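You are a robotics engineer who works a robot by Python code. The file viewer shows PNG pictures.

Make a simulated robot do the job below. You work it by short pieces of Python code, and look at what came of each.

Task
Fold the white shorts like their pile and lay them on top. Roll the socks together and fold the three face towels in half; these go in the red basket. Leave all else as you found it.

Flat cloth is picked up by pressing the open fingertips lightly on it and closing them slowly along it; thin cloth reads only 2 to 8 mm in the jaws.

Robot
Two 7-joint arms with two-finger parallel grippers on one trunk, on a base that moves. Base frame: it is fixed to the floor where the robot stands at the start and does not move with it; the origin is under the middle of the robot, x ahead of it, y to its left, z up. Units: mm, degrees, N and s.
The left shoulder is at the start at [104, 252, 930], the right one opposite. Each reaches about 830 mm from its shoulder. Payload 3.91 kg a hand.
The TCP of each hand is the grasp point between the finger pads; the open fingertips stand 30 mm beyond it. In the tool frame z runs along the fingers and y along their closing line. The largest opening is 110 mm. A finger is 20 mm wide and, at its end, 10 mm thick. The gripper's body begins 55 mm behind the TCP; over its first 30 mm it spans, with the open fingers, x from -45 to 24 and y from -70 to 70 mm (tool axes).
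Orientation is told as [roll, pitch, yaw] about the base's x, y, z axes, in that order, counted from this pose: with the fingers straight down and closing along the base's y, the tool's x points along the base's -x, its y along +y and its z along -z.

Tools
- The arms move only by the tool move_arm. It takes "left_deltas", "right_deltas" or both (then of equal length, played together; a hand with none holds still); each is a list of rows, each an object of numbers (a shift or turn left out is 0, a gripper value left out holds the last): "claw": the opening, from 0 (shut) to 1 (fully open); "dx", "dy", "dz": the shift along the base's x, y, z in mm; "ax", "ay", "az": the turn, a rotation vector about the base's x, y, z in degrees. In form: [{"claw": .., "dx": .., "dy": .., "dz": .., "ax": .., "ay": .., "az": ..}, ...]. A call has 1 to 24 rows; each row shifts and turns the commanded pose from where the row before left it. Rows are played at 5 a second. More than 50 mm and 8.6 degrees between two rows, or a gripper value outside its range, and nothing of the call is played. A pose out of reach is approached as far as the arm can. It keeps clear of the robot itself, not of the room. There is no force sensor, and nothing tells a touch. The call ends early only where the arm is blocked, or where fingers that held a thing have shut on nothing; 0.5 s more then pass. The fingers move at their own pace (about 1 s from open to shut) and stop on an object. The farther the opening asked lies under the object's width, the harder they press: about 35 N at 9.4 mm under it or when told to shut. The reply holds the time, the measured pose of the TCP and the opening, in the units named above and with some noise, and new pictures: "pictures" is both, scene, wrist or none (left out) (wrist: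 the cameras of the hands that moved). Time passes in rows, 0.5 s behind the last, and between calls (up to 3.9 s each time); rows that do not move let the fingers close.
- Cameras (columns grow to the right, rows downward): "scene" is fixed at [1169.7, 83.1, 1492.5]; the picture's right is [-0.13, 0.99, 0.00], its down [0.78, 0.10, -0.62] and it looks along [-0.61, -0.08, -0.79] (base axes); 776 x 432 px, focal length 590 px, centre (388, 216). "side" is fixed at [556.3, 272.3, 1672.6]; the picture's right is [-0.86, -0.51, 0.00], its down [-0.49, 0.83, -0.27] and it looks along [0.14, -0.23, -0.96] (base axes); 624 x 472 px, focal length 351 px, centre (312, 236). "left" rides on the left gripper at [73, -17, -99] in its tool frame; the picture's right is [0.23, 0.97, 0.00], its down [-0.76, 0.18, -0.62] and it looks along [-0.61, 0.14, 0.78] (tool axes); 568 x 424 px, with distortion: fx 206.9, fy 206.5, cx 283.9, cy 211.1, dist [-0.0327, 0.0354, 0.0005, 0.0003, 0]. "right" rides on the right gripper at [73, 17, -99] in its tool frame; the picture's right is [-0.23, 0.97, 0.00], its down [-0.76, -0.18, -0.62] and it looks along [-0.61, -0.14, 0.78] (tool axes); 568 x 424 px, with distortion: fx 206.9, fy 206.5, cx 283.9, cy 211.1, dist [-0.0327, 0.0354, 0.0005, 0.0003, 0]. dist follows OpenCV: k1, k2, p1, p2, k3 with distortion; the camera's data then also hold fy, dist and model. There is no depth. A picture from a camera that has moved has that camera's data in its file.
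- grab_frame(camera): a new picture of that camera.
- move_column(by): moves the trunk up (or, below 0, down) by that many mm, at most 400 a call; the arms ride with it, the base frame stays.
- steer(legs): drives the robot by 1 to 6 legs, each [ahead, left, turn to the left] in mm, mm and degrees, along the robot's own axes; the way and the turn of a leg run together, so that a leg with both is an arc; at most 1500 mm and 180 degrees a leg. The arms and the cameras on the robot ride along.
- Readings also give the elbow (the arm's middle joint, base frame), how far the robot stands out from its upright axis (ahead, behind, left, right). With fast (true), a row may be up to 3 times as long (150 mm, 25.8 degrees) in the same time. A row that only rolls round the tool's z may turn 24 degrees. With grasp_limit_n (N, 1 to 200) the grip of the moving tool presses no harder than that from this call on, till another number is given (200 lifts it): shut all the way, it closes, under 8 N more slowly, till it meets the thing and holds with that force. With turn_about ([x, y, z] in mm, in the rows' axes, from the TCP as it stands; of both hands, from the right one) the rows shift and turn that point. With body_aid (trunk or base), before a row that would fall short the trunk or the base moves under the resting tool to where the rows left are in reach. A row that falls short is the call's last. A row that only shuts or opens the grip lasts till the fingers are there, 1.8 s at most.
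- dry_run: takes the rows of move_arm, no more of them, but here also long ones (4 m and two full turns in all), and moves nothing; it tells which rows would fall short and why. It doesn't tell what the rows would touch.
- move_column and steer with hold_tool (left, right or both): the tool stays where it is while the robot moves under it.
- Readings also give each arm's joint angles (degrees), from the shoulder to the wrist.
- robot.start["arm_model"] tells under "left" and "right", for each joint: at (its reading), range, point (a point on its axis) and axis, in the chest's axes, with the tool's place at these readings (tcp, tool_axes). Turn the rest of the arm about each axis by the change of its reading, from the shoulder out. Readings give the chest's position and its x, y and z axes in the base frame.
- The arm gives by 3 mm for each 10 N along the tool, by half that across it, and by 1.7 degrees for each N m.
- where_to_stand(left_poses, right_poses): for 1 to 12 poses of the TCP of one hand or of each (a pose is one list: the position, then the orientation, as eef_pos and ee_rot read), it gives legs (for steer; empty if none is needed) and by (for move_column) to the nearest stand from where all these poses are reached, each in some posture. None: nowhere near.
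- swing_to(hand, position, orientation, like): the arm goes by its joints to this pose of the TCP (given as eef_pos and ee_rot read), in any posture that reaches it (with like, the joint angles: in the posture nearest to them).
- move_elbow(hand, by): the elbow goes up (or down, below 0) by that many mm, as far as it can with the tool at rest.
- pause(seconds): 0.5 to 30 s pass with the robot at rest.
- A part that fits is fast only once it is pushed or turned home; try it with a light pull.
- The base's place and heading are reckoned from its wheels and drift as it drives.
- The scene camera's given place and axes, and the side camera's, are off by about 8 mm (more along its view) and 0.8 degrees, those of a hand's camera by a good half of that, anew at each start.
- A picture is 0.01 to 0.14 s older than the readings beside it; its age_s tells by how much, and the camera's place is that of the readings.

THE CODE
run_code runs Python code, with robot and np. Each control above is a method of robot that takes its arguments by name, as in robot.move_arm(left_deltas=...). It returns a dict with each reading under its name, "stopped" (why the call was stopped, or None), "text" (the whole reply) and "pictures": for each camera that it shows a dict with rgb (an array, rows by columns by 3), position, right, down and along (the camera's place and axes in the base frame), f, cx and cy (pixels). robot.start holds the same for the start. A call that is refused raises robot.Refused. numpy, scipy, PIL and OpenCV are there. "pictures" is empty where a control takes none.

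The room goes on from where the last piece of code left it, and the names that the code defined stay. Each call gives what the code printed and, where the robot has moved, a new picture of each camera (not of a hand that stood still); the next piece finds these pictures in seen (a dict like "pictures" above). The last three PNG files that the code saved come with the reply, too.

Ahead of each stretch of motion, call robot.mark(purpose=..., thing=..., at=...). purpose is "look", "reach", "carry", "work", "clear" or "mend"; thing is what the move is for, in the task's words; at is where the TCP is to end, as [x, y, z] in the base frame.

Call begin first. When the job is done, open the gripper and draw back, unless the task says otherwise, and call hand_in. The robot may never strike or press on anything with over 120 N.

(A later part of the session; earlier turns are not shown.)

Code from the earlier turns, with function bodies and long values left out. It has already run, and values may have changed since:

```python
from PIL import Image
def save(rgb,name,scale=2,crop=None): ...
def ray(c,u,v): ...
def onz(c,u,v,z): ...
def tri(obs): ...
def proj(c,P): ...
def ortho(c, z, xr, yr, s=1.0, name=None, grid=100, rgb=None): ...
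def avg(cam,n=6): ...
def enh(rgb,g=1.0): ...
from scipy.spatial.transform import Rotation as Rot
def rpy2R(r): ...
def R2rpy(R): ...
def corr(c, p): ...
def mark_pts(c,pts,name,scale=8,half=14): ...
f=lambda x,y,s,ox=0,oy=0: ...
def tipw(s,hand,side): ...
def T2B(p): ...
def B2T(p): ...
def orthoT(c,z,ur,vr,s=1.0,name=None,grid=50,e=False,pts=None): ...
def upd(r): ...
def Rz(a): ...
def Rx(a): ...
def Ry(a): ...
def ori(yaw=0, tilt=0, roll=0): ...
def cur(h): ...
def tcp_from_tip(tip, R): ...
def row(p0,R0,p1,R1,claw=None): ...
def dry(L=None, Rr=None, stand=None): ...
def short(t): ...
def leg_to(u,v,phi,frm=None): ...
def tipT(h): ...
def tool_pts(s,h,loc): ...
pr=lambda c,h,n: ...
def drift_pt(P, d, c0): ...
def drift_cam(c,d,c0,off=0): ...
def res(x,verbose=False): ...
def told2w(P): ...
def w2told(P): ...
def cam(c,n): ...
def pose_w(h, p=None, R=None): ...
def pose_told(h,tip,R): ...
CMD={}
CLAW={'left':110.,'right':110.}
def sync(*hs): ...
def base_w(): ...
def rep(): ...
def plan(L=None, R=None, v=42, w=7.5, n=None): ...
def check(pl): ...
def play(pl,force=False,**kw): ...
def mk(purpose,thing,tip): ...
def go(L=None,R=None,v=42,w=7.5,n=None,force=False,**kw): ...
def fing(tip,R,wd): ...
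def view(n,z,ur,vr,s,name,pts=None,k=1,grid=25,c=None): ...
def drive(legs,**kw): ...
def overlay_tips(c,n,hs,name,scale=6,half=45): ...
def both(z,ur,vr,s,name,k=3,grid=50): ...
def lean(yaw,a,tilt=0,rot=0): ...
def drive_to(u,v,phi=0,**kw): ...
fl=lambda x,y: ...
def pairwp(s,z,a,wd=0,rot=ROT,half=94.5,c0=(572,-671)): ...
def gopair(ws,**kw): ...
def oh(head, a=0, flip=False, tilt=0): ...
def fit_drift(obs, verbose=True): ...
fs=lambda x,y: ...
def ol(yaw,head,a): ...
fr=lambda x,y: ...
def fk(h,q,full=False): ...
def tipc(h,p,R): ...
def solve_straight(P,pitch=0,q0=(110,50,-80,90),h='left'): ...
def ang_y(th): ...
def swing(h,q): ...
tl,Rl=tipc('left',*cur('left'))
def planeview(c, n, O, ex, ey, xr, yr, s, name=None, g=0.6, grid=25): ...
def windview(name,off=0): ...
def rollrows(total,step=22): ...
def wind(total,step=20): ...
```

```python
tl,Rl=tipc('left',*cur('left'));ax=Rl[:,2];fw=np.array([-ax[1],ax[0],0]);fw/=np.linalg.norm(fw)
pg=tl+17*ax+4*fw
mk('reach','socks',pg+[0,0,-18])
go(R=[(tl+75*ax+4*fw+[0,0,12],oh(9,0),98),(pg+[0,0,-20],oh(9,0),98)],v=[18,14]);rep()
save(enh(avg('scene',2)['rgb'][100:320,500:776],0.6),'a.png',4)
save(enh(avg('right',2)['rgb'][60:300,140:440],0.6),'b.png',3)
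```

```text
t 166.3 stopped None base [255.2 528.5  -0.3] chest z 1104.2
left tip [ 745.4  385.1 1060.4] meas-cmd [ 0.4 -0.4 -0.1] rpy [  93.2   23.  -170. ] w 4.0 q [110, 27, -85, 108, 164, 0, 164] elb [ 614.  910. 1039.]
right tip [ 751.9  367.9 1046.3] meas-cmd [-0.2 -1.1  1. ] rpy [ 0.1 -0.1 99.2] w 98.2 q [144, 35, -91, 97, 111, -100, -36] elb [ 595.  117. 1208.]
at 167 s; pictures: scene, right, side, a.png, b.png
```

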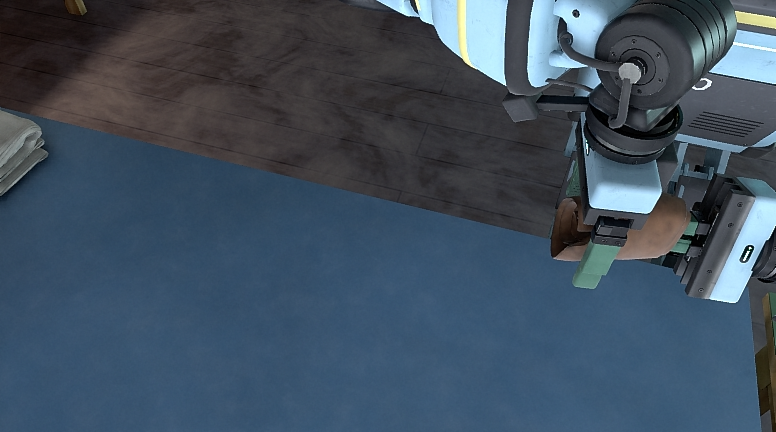

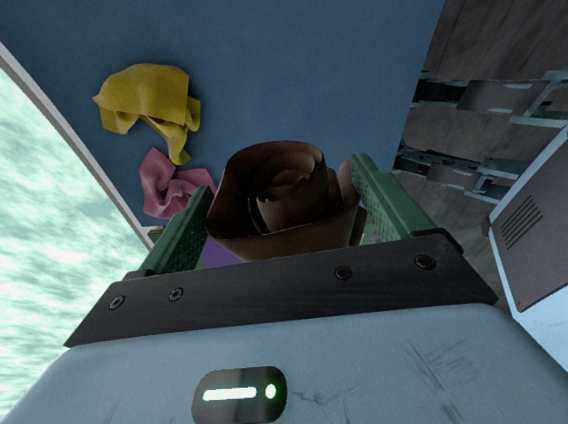

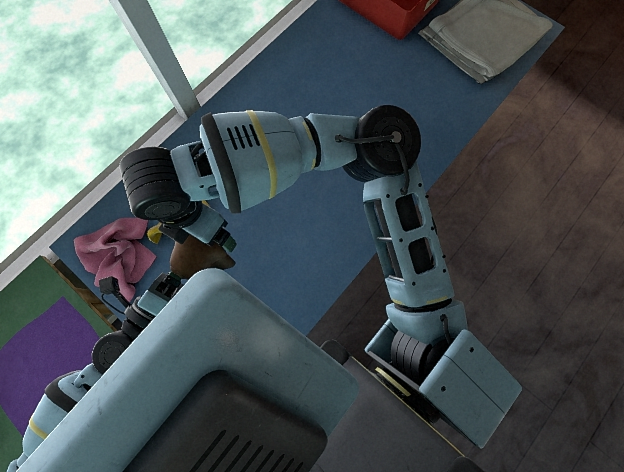

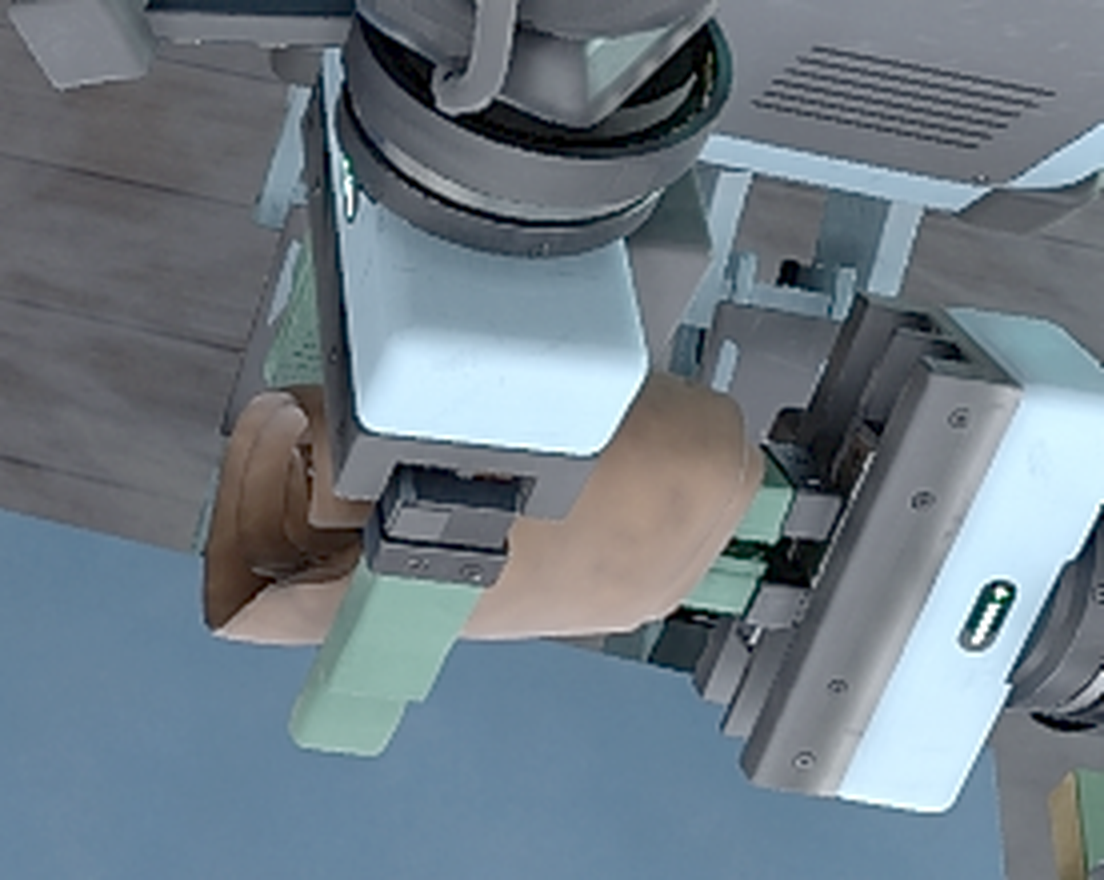

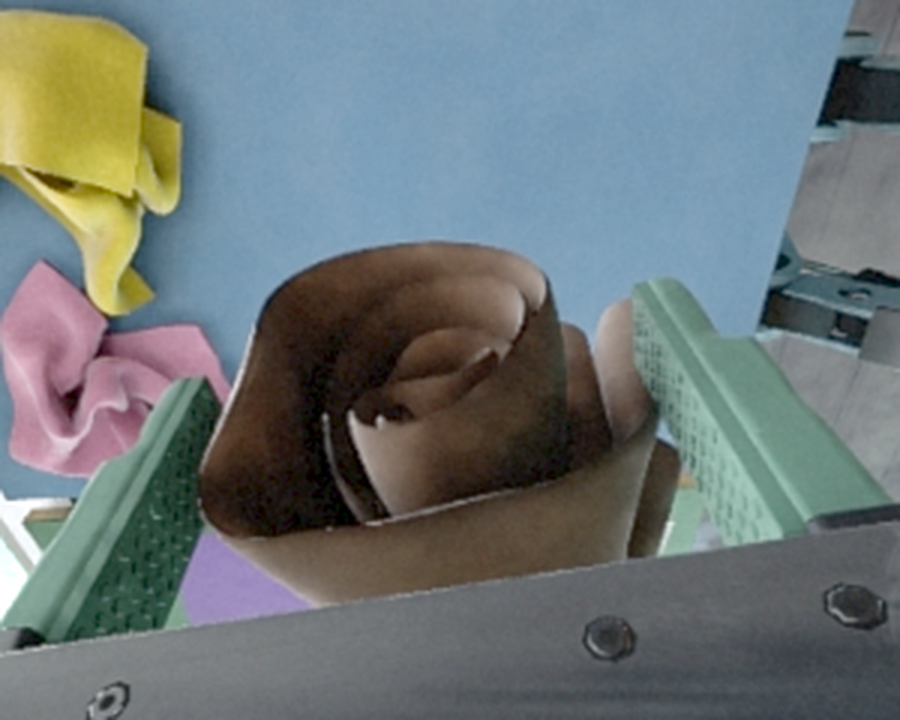

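```python
go(R=[(pg-3*fw+[0,0,-20],None,30),(None,None,0),None],n=[6,3,1],grasp_limit_n=10);rep()
save(enh(avg('scene',2)['rgb'][100:320,500:776],0.6),'a.png',4)
save(enh(avg('right',2)['rgb'][60:300,140:440],0.6),'b.png',3)
save(enh(avg('left',2)['rgb'][60:330,120:440],0.6),'c.png',3)
```

```text
t 178.4 stopped None base [255.2 528.5  -0.3] chest z 1104.2
left tip [ 745.5  385.8 1060. ] meas-cmd [ 0.5  0.2 -0.5] rpy [  93.2   23.2 -170.3] w 4.0 q [110, 27, -85, 108, 164, 0, 164] elb [ 614.  910. 1039.]
right tip [ 748.9  367.4 1045.6] meas-cmd [-0.2 -1.1  0.3] rpy [ 0.1 -0.2 99.3] w 22.4 q [143, 35, -91, 98, 111, -100, -36] elb [ 594.  115. 1207.]
at 179 s; pictures: scene, right, side, a.png, b.png, c.png
```

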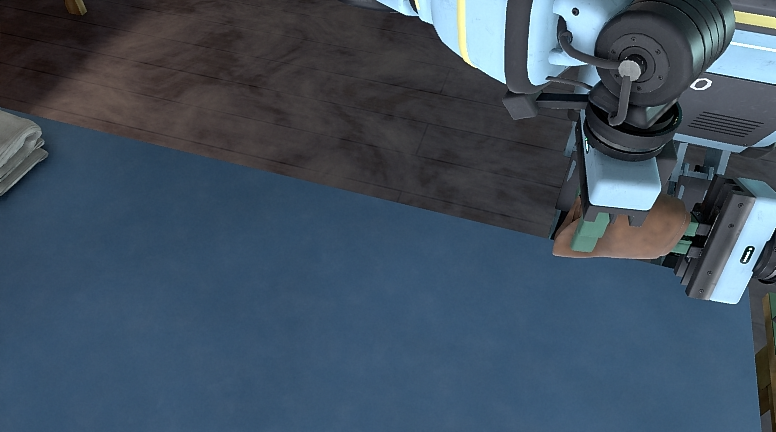

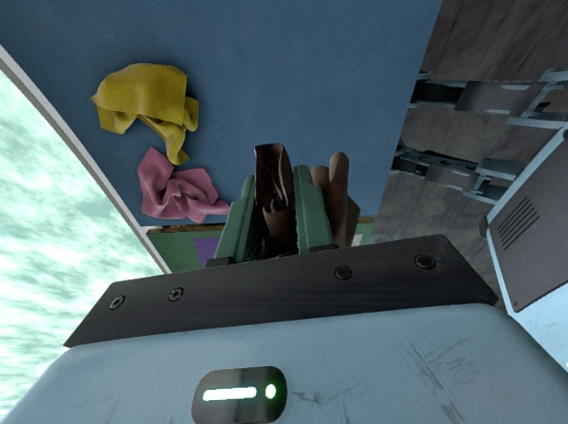

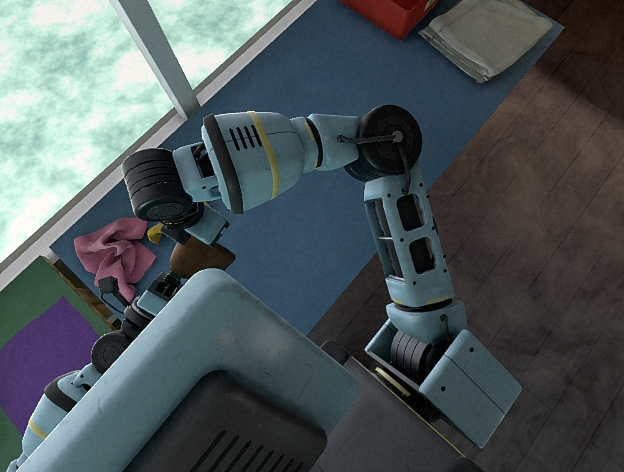

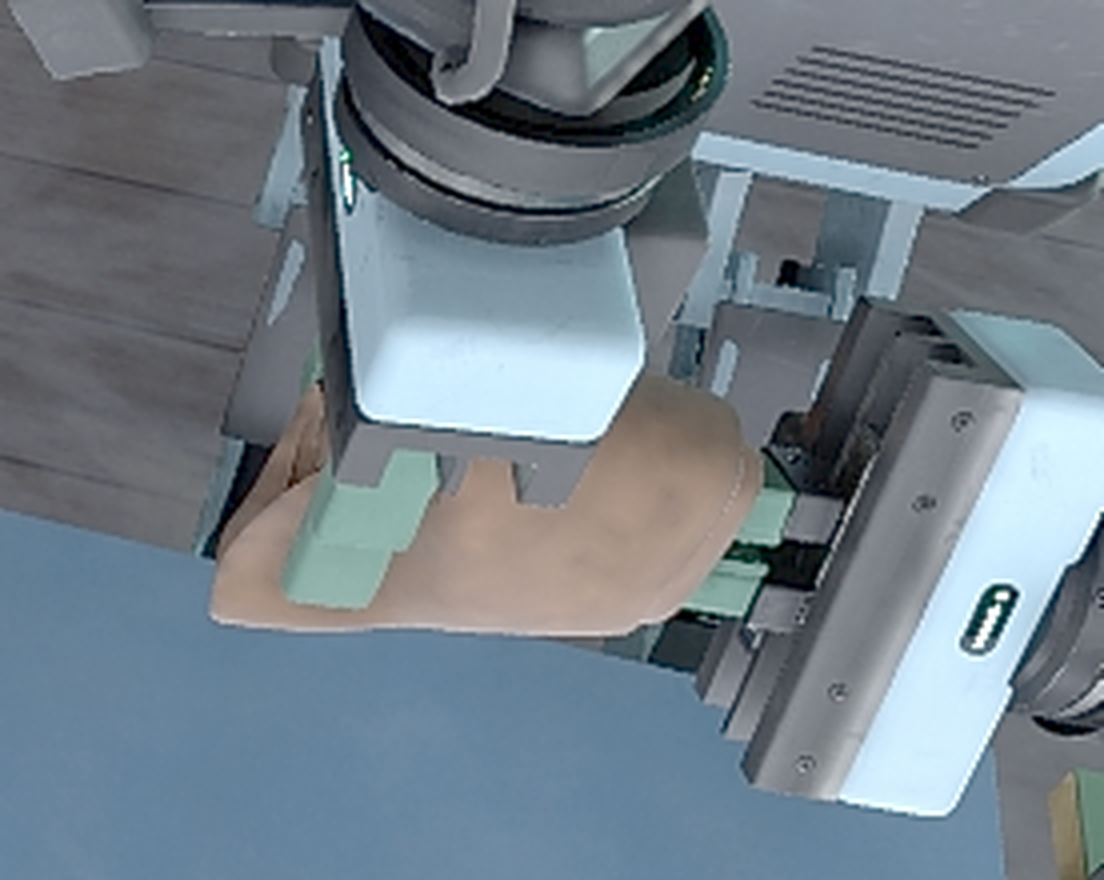

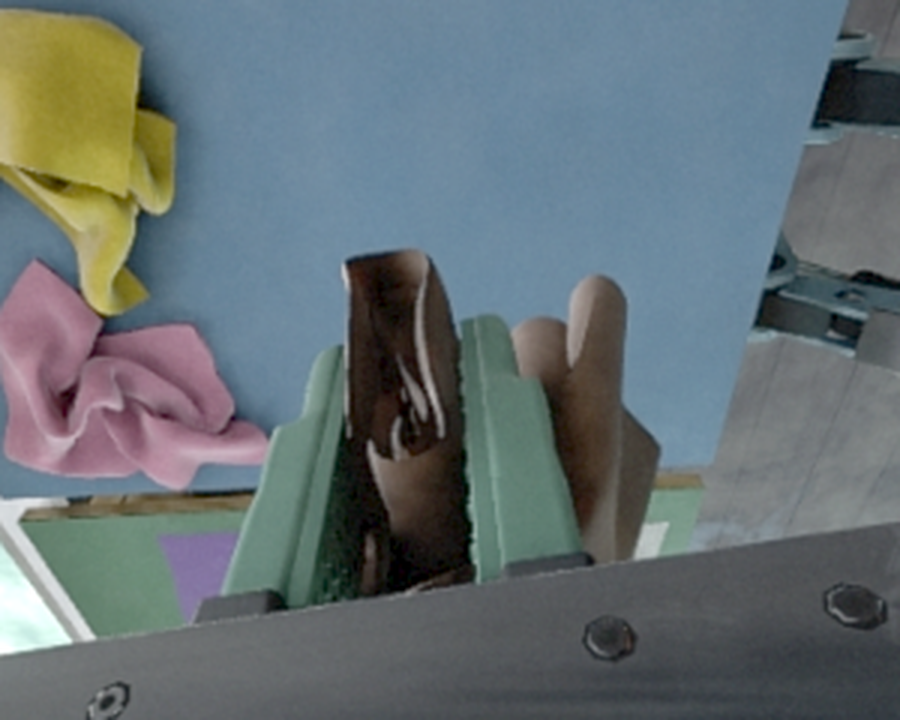

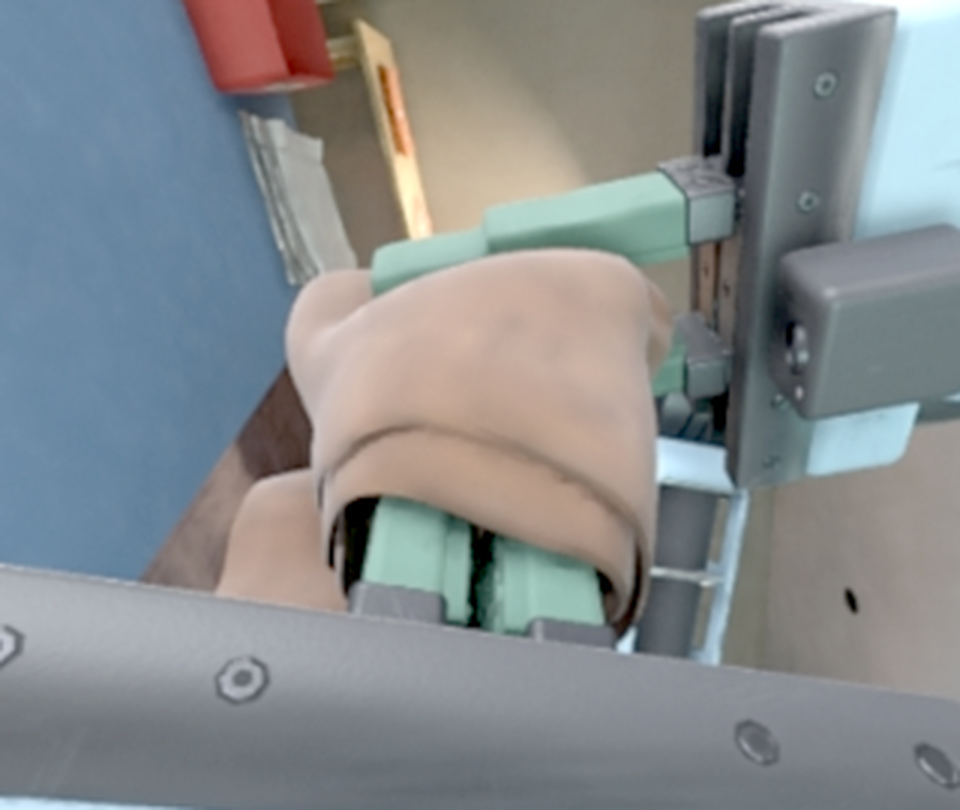

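```python
r=upd(robot.move_arm(left_deltas=[{'claw':10/110},{}]));CLAW['left']=10
pg2=pg-3*fw+[0,0,-20]
mk('carry','socks',(925,-690,750))
go(R=[(pg2+40*ax,None,0)],v=8);rep()
save(enh(avg('scene',2)['rgb'][100:320,460:776],0.6),'a.png',4)
save(enh(avg('left',2)['rgb'][60:330,120:440],0.6),'c.png',3)
```

```text
STOPPED stopped in row 5 (right hand): the held thing left the tool; the commanded pose is now the measured one
t 181.8 stopped stopped in row 5 (right hand): the held thing left the tool; the commanded pose is now the measured one base [255.2 528.5  -0.3] chest z 1103.9
left tip [ 744.9  385.6 1059.9] meas-cmd [-0.1 -0.  -0.6] rpy [  93.2   23.2 -170.3] w 9.6 q [110, 27, -85, 108, 164, 0, 164] elb [ 614.  910. 1039.]
right tip [ 755.3  328.2 1047.8] meas-cmd [0. 0. 0.] rpy [ 0.1 -0.3 99. ] w 0.0 q [144, 40, -92, 97, 110, -101, -41] elb [ 580.   91. 1203.]
at 182 s; pictures: scene, right, left, side, a.png, c.png
```

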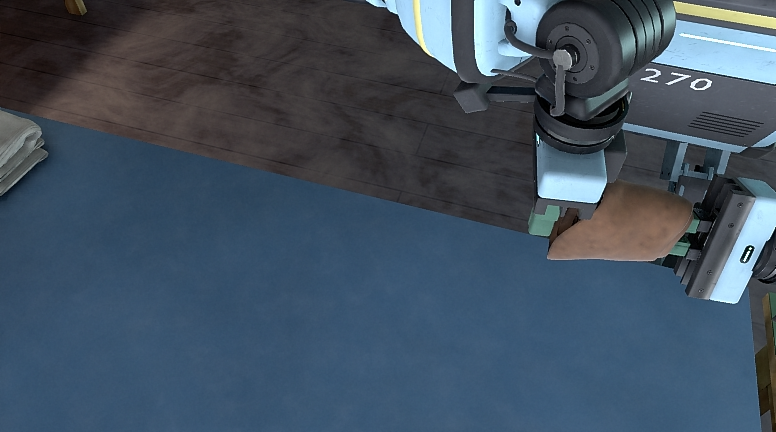

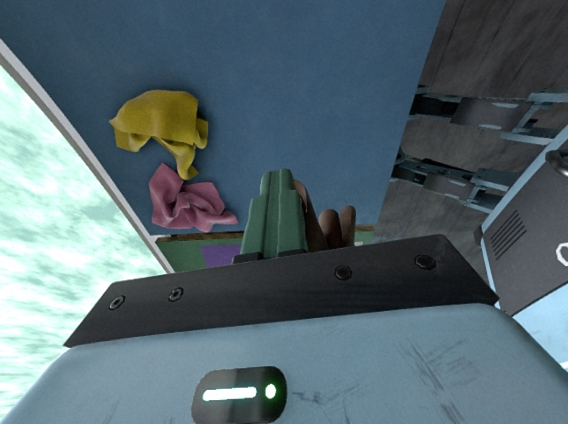

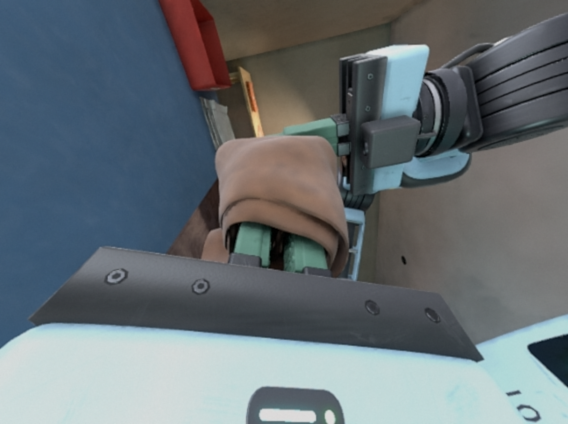

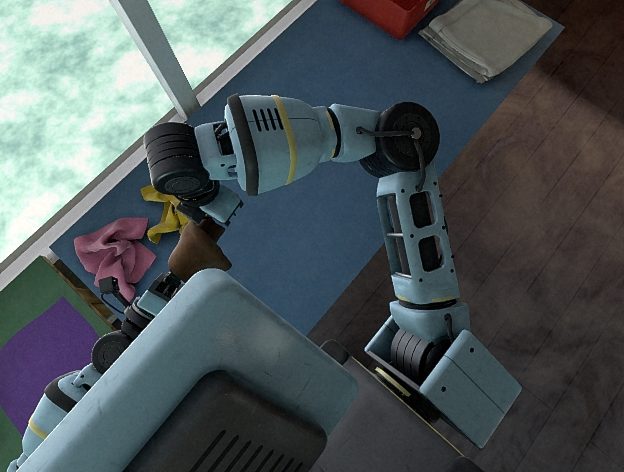

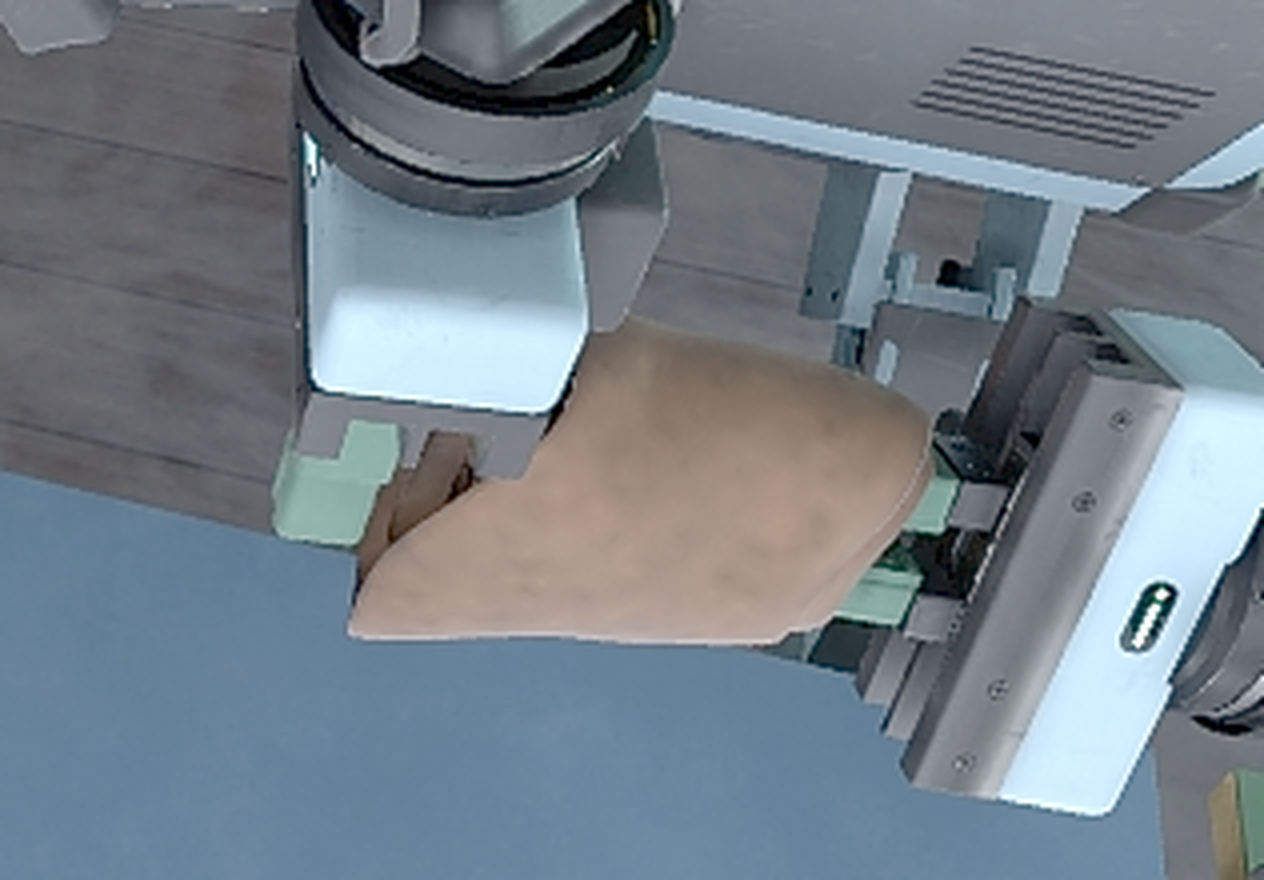

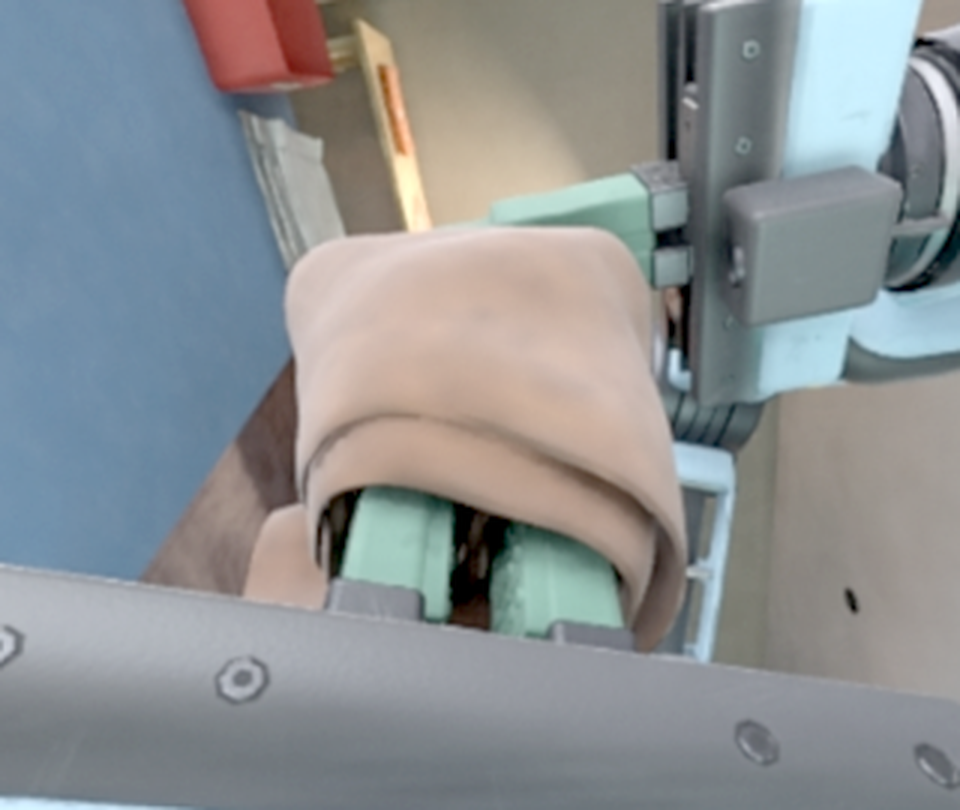

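```python
CLAW['right']=0
mk('mend','socks',pg+[0,0,-30])
pg3=tl+19*ax+1*fw+[0,0,-32]
go(R=[(tl+57*ax+1*fw+[0,0,-26],oh(9,0),90),(pg3,oh(9,0),90)],v=12,n=[4,0],grasp_limit_n=200);rep()
save(enh(avg('scene',2)['rgb'][100:320,500:776],0.6),'a.png',4)
save(enh(avg('right',4)['rgb'][90:280,170:410],0.45),'b.png',5)
```

```text
t 184.0 stopped None base [255.2 528.5  -0.3] chest z 1103.9
left tip [ 744.9  385.6 1059.9] meas-cmd [-0.1 -0.  -0.6] rpy [  93.2   23.2 -170.3] w 9.6 q [110, 27, -85, 108, 164, 0, 164] elb [ 614.  910. 1039.]
right tip [ 749.6  366.7 1033.5] meas-cmd [0.3 0.1 0.1] rpy [ 0.1  0.2 99. ] w 90.2 q [142, 36, -91, 99, 110, -99, -35] elb [ 596.  113. 1201.]
at 184 s; pictures: scene, right, side, a.png, b.png
```

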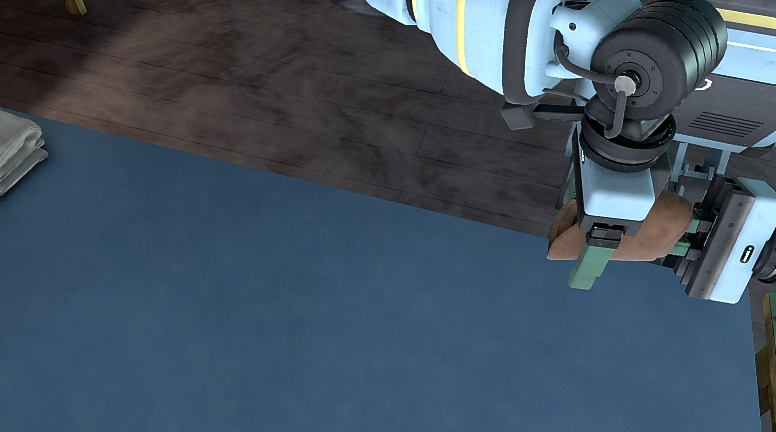

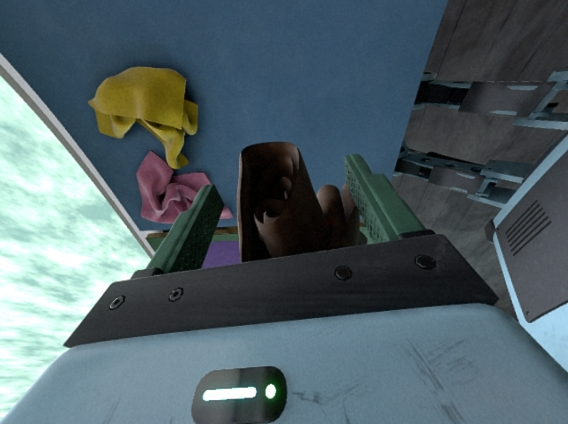

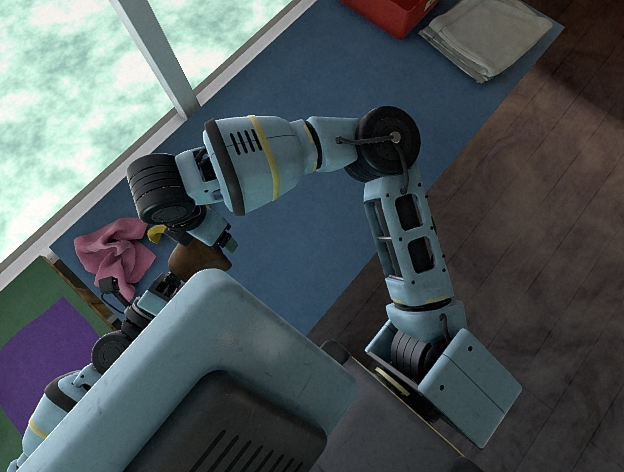

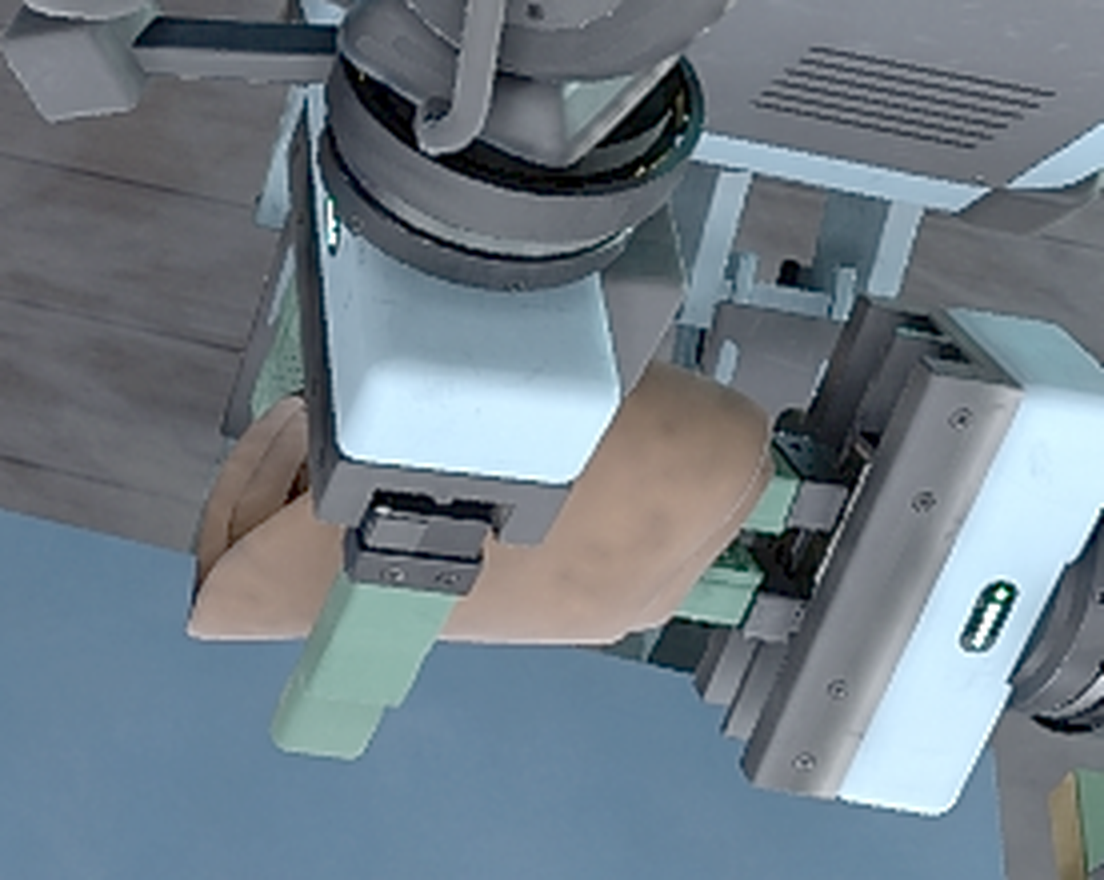

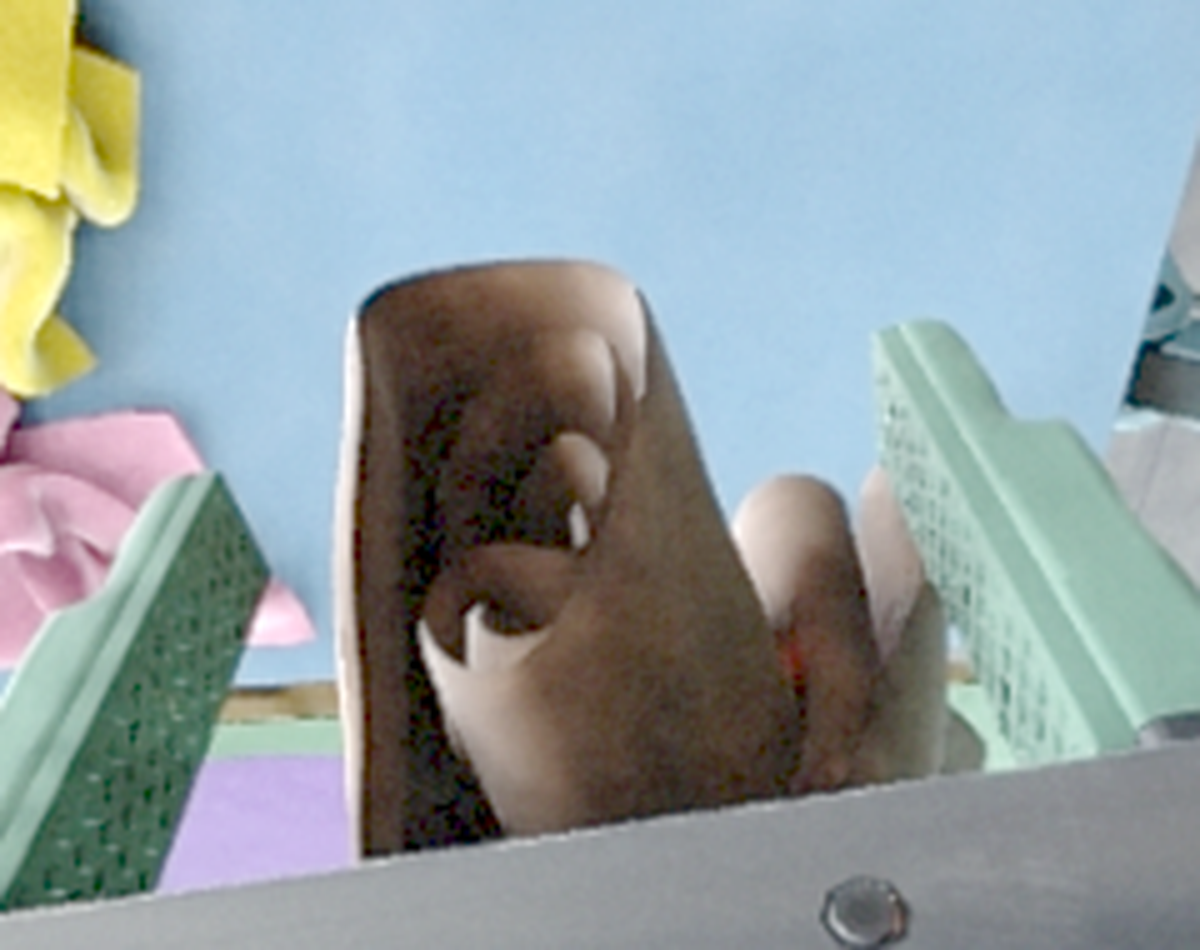

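```python
import inspect
rep()
print(tl,ax,fw,pg3)
```

```text
t 184.0 stopped None base [255.2 528.5  -0.3] chest z 1103.9
left tip [ 744.9  385.6 1059.9] meas-cmd [-0.1 -0.  -0.6] rpy [  93.2   23.2 -170.3] w 9.6 q [110, 27, -85, 108, 164, 0, 164] elb [ 614.  910. 1039.]
right tip [ 749.6  366.7 1033.5] meas-cmd [0.3 0.1 0.1] rpy [ 0.1  0.2 99. ] w 90.2 q [142, 36, -91, 99, 110, -99, -35] elb [ 596.  113. 1201.]
[ 745.5083614   385.15027898 1064.44515248] [ 0.15191753 -0.9870507   0.05149746] [0.98836213 0.15211937 0.        ] [ 749.38315655  366.54843513 1033.42360431]
at 184 s; pictures: none, as the robot has not moved
```

```python
for n in ['right','left']:
    c=avg(n,4); Image.fromarray(enh(c['rgb']) if False else c['rgb']).resize((1136,848),Image.LANCZOS).save(n+'_now.png')
windview('wv.png')
```

```text
at 184 s; pictures: right_now.png, left_now.png, wv.png
```

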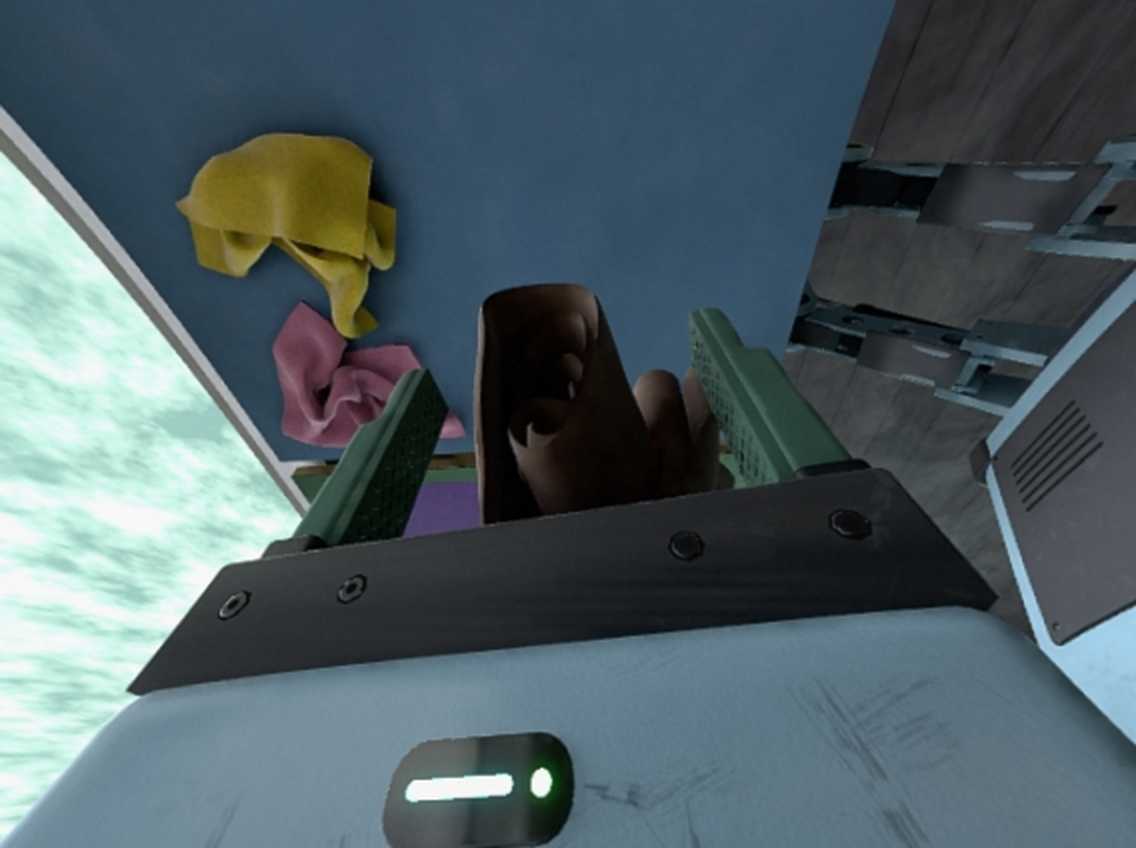

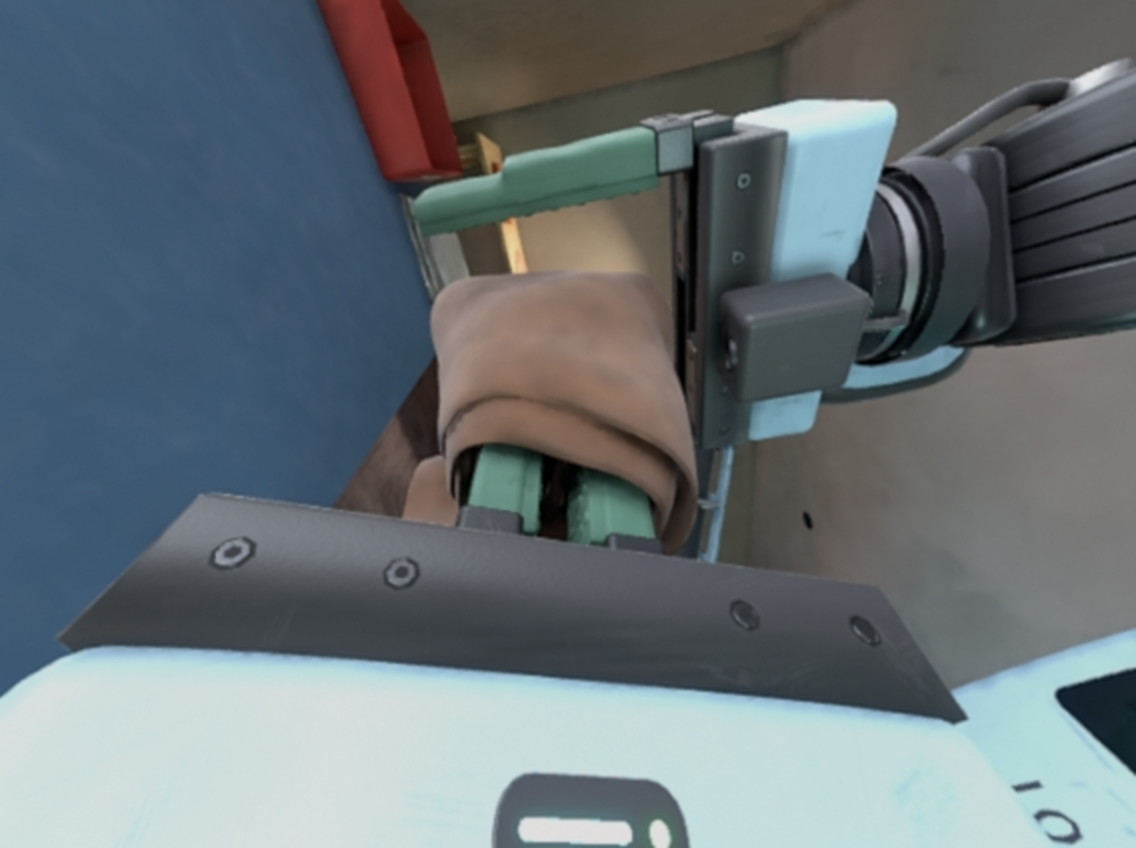

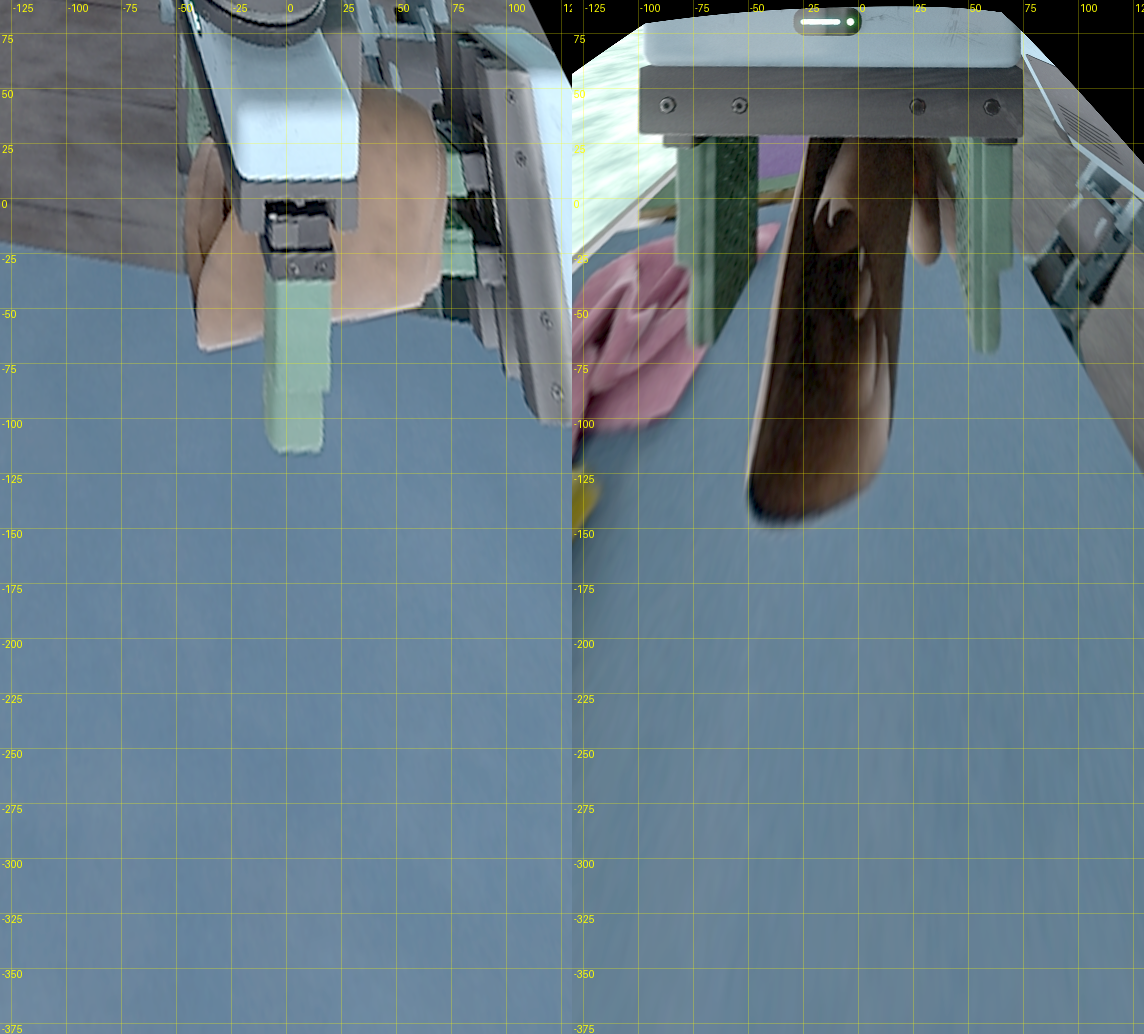

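```python
mk('mend','socks',pg3)
ok=go(R=[(None,None,30),(None,None,0),(None,None,0)],n=[4,4,2])
rep()
if ok:
    ok=go(L=[(None,None,15),(None,None,15)],n=[1,1])
rep()
windview('wv.png')
```

```text
t 192.0 stopped None base [255.2 528.5  -0.3] chest z 1103.9
left tip [ 746.3  385.6 1060. ] meas-cmd [ 1.3 -0.  -0.5] rpy [  93.2   23.2 -170. ] w 9.2 q [110, 27, -85, 108, 164, 0, 164] elb [ 614.  910. 1039.]
right tip [ 748.8  366.8 1033.8] meas-cmd [-0.6  0.2  0.4] rpy [ 0.   0.2 99.1] w 11.6 q [142, 36, -91, 99, 110, -99, -35] elb [ 596.  112. 1201.]
t 192.8 stopped None base [255.2 528.5  -0.3] chest z 1103.9
left tip [ 746.6  385.6 1060. ] meas-cmd [ 1.5  0.  -0.6] rpy [  93.1   23.1 -170.2] w 13.0 q [110, 27, -85, 108, 164, 0, 164] elb [ 614.  910. 1039.]
right tip [ 748.8  366.8 1033.7] meas-cmd [-0.6  0.2  0.3] rpy [ 0.   0.2 99.1] w 11.6 q [142, 36, -91, 99, 109, -99, -35] elb [ 596.  112. 1201.]
at 193 s; pictures: scene, right, left, side, wv.png
```

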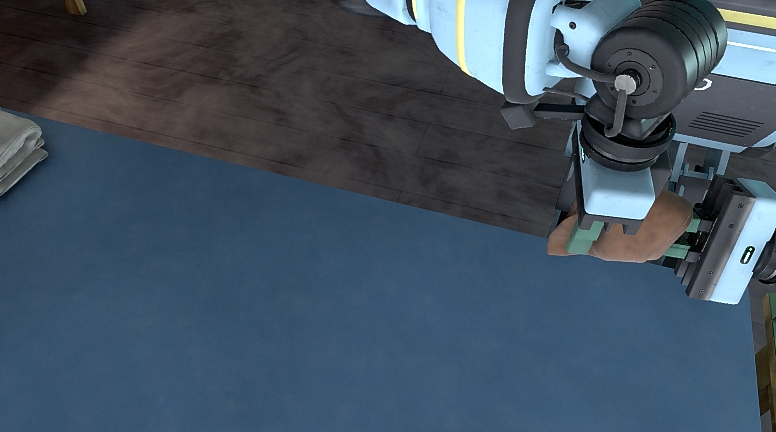

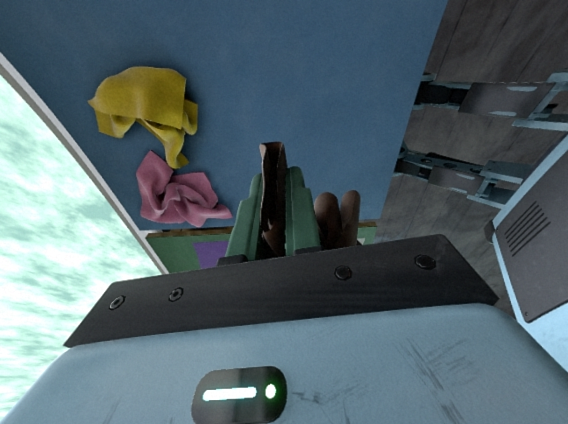

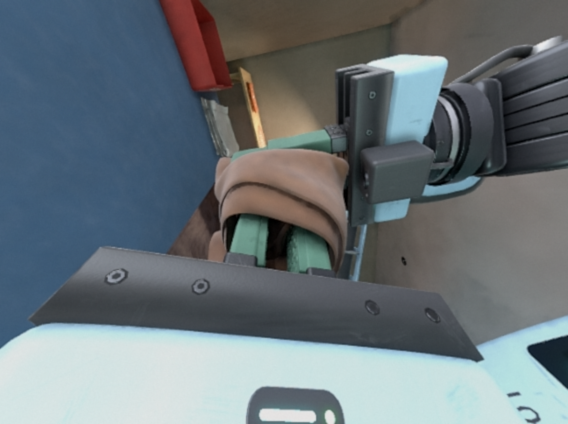

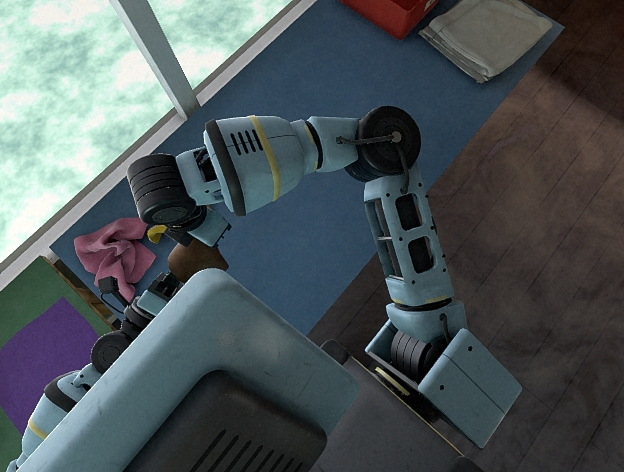

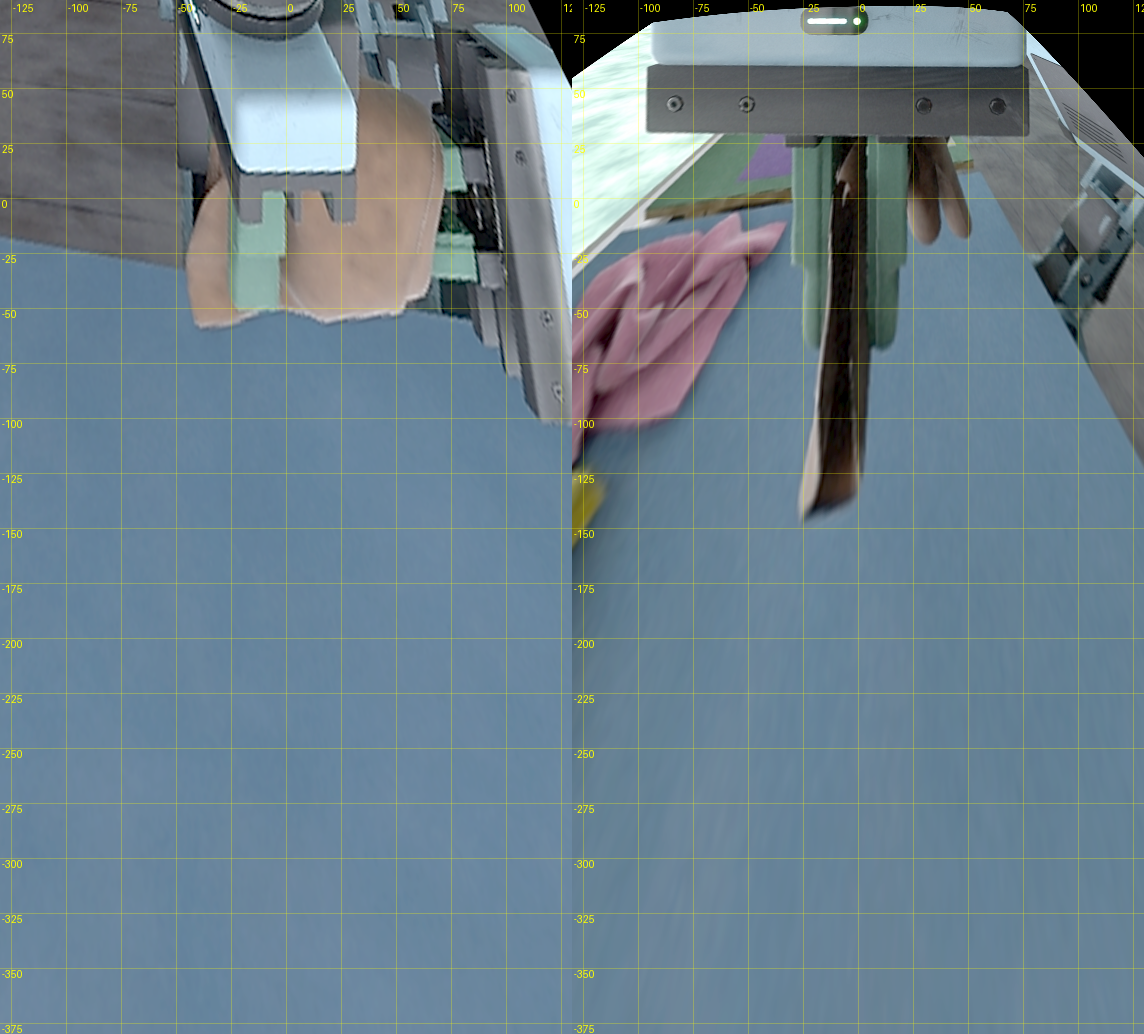

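```python
mk('work','socks',pg3+100*ax)
ok=go(L=[(None,None,11)],R=[(pg3+14*ax,None,0)],n=[4])
rep()
windview('wv.png')
```

```text
t 194.3 stopped None base [255.2 528.5  -0.3] chest z 1103.9
left tip [ 747.   383.  1059.7] meas-cmd [ 2.  -2.6 -0.8] rpy [  93.    23.1 -169.7] w 10.0 q [110, 26, -86, 108, 164, 1, 164] elb [ 615.  908. 1041.]
right tip [ 750.1  355.8 1034.6] meas-cmd [-1.4  3.1  0.5] rpy [ 0.1  0.1 99.5] w 10.8 q [142, 37, -91, 99, 109, -99, -37] elb [ 592.  105. 1198.]
at 194 s; pictures: scene, right, left, side, wv.png
```

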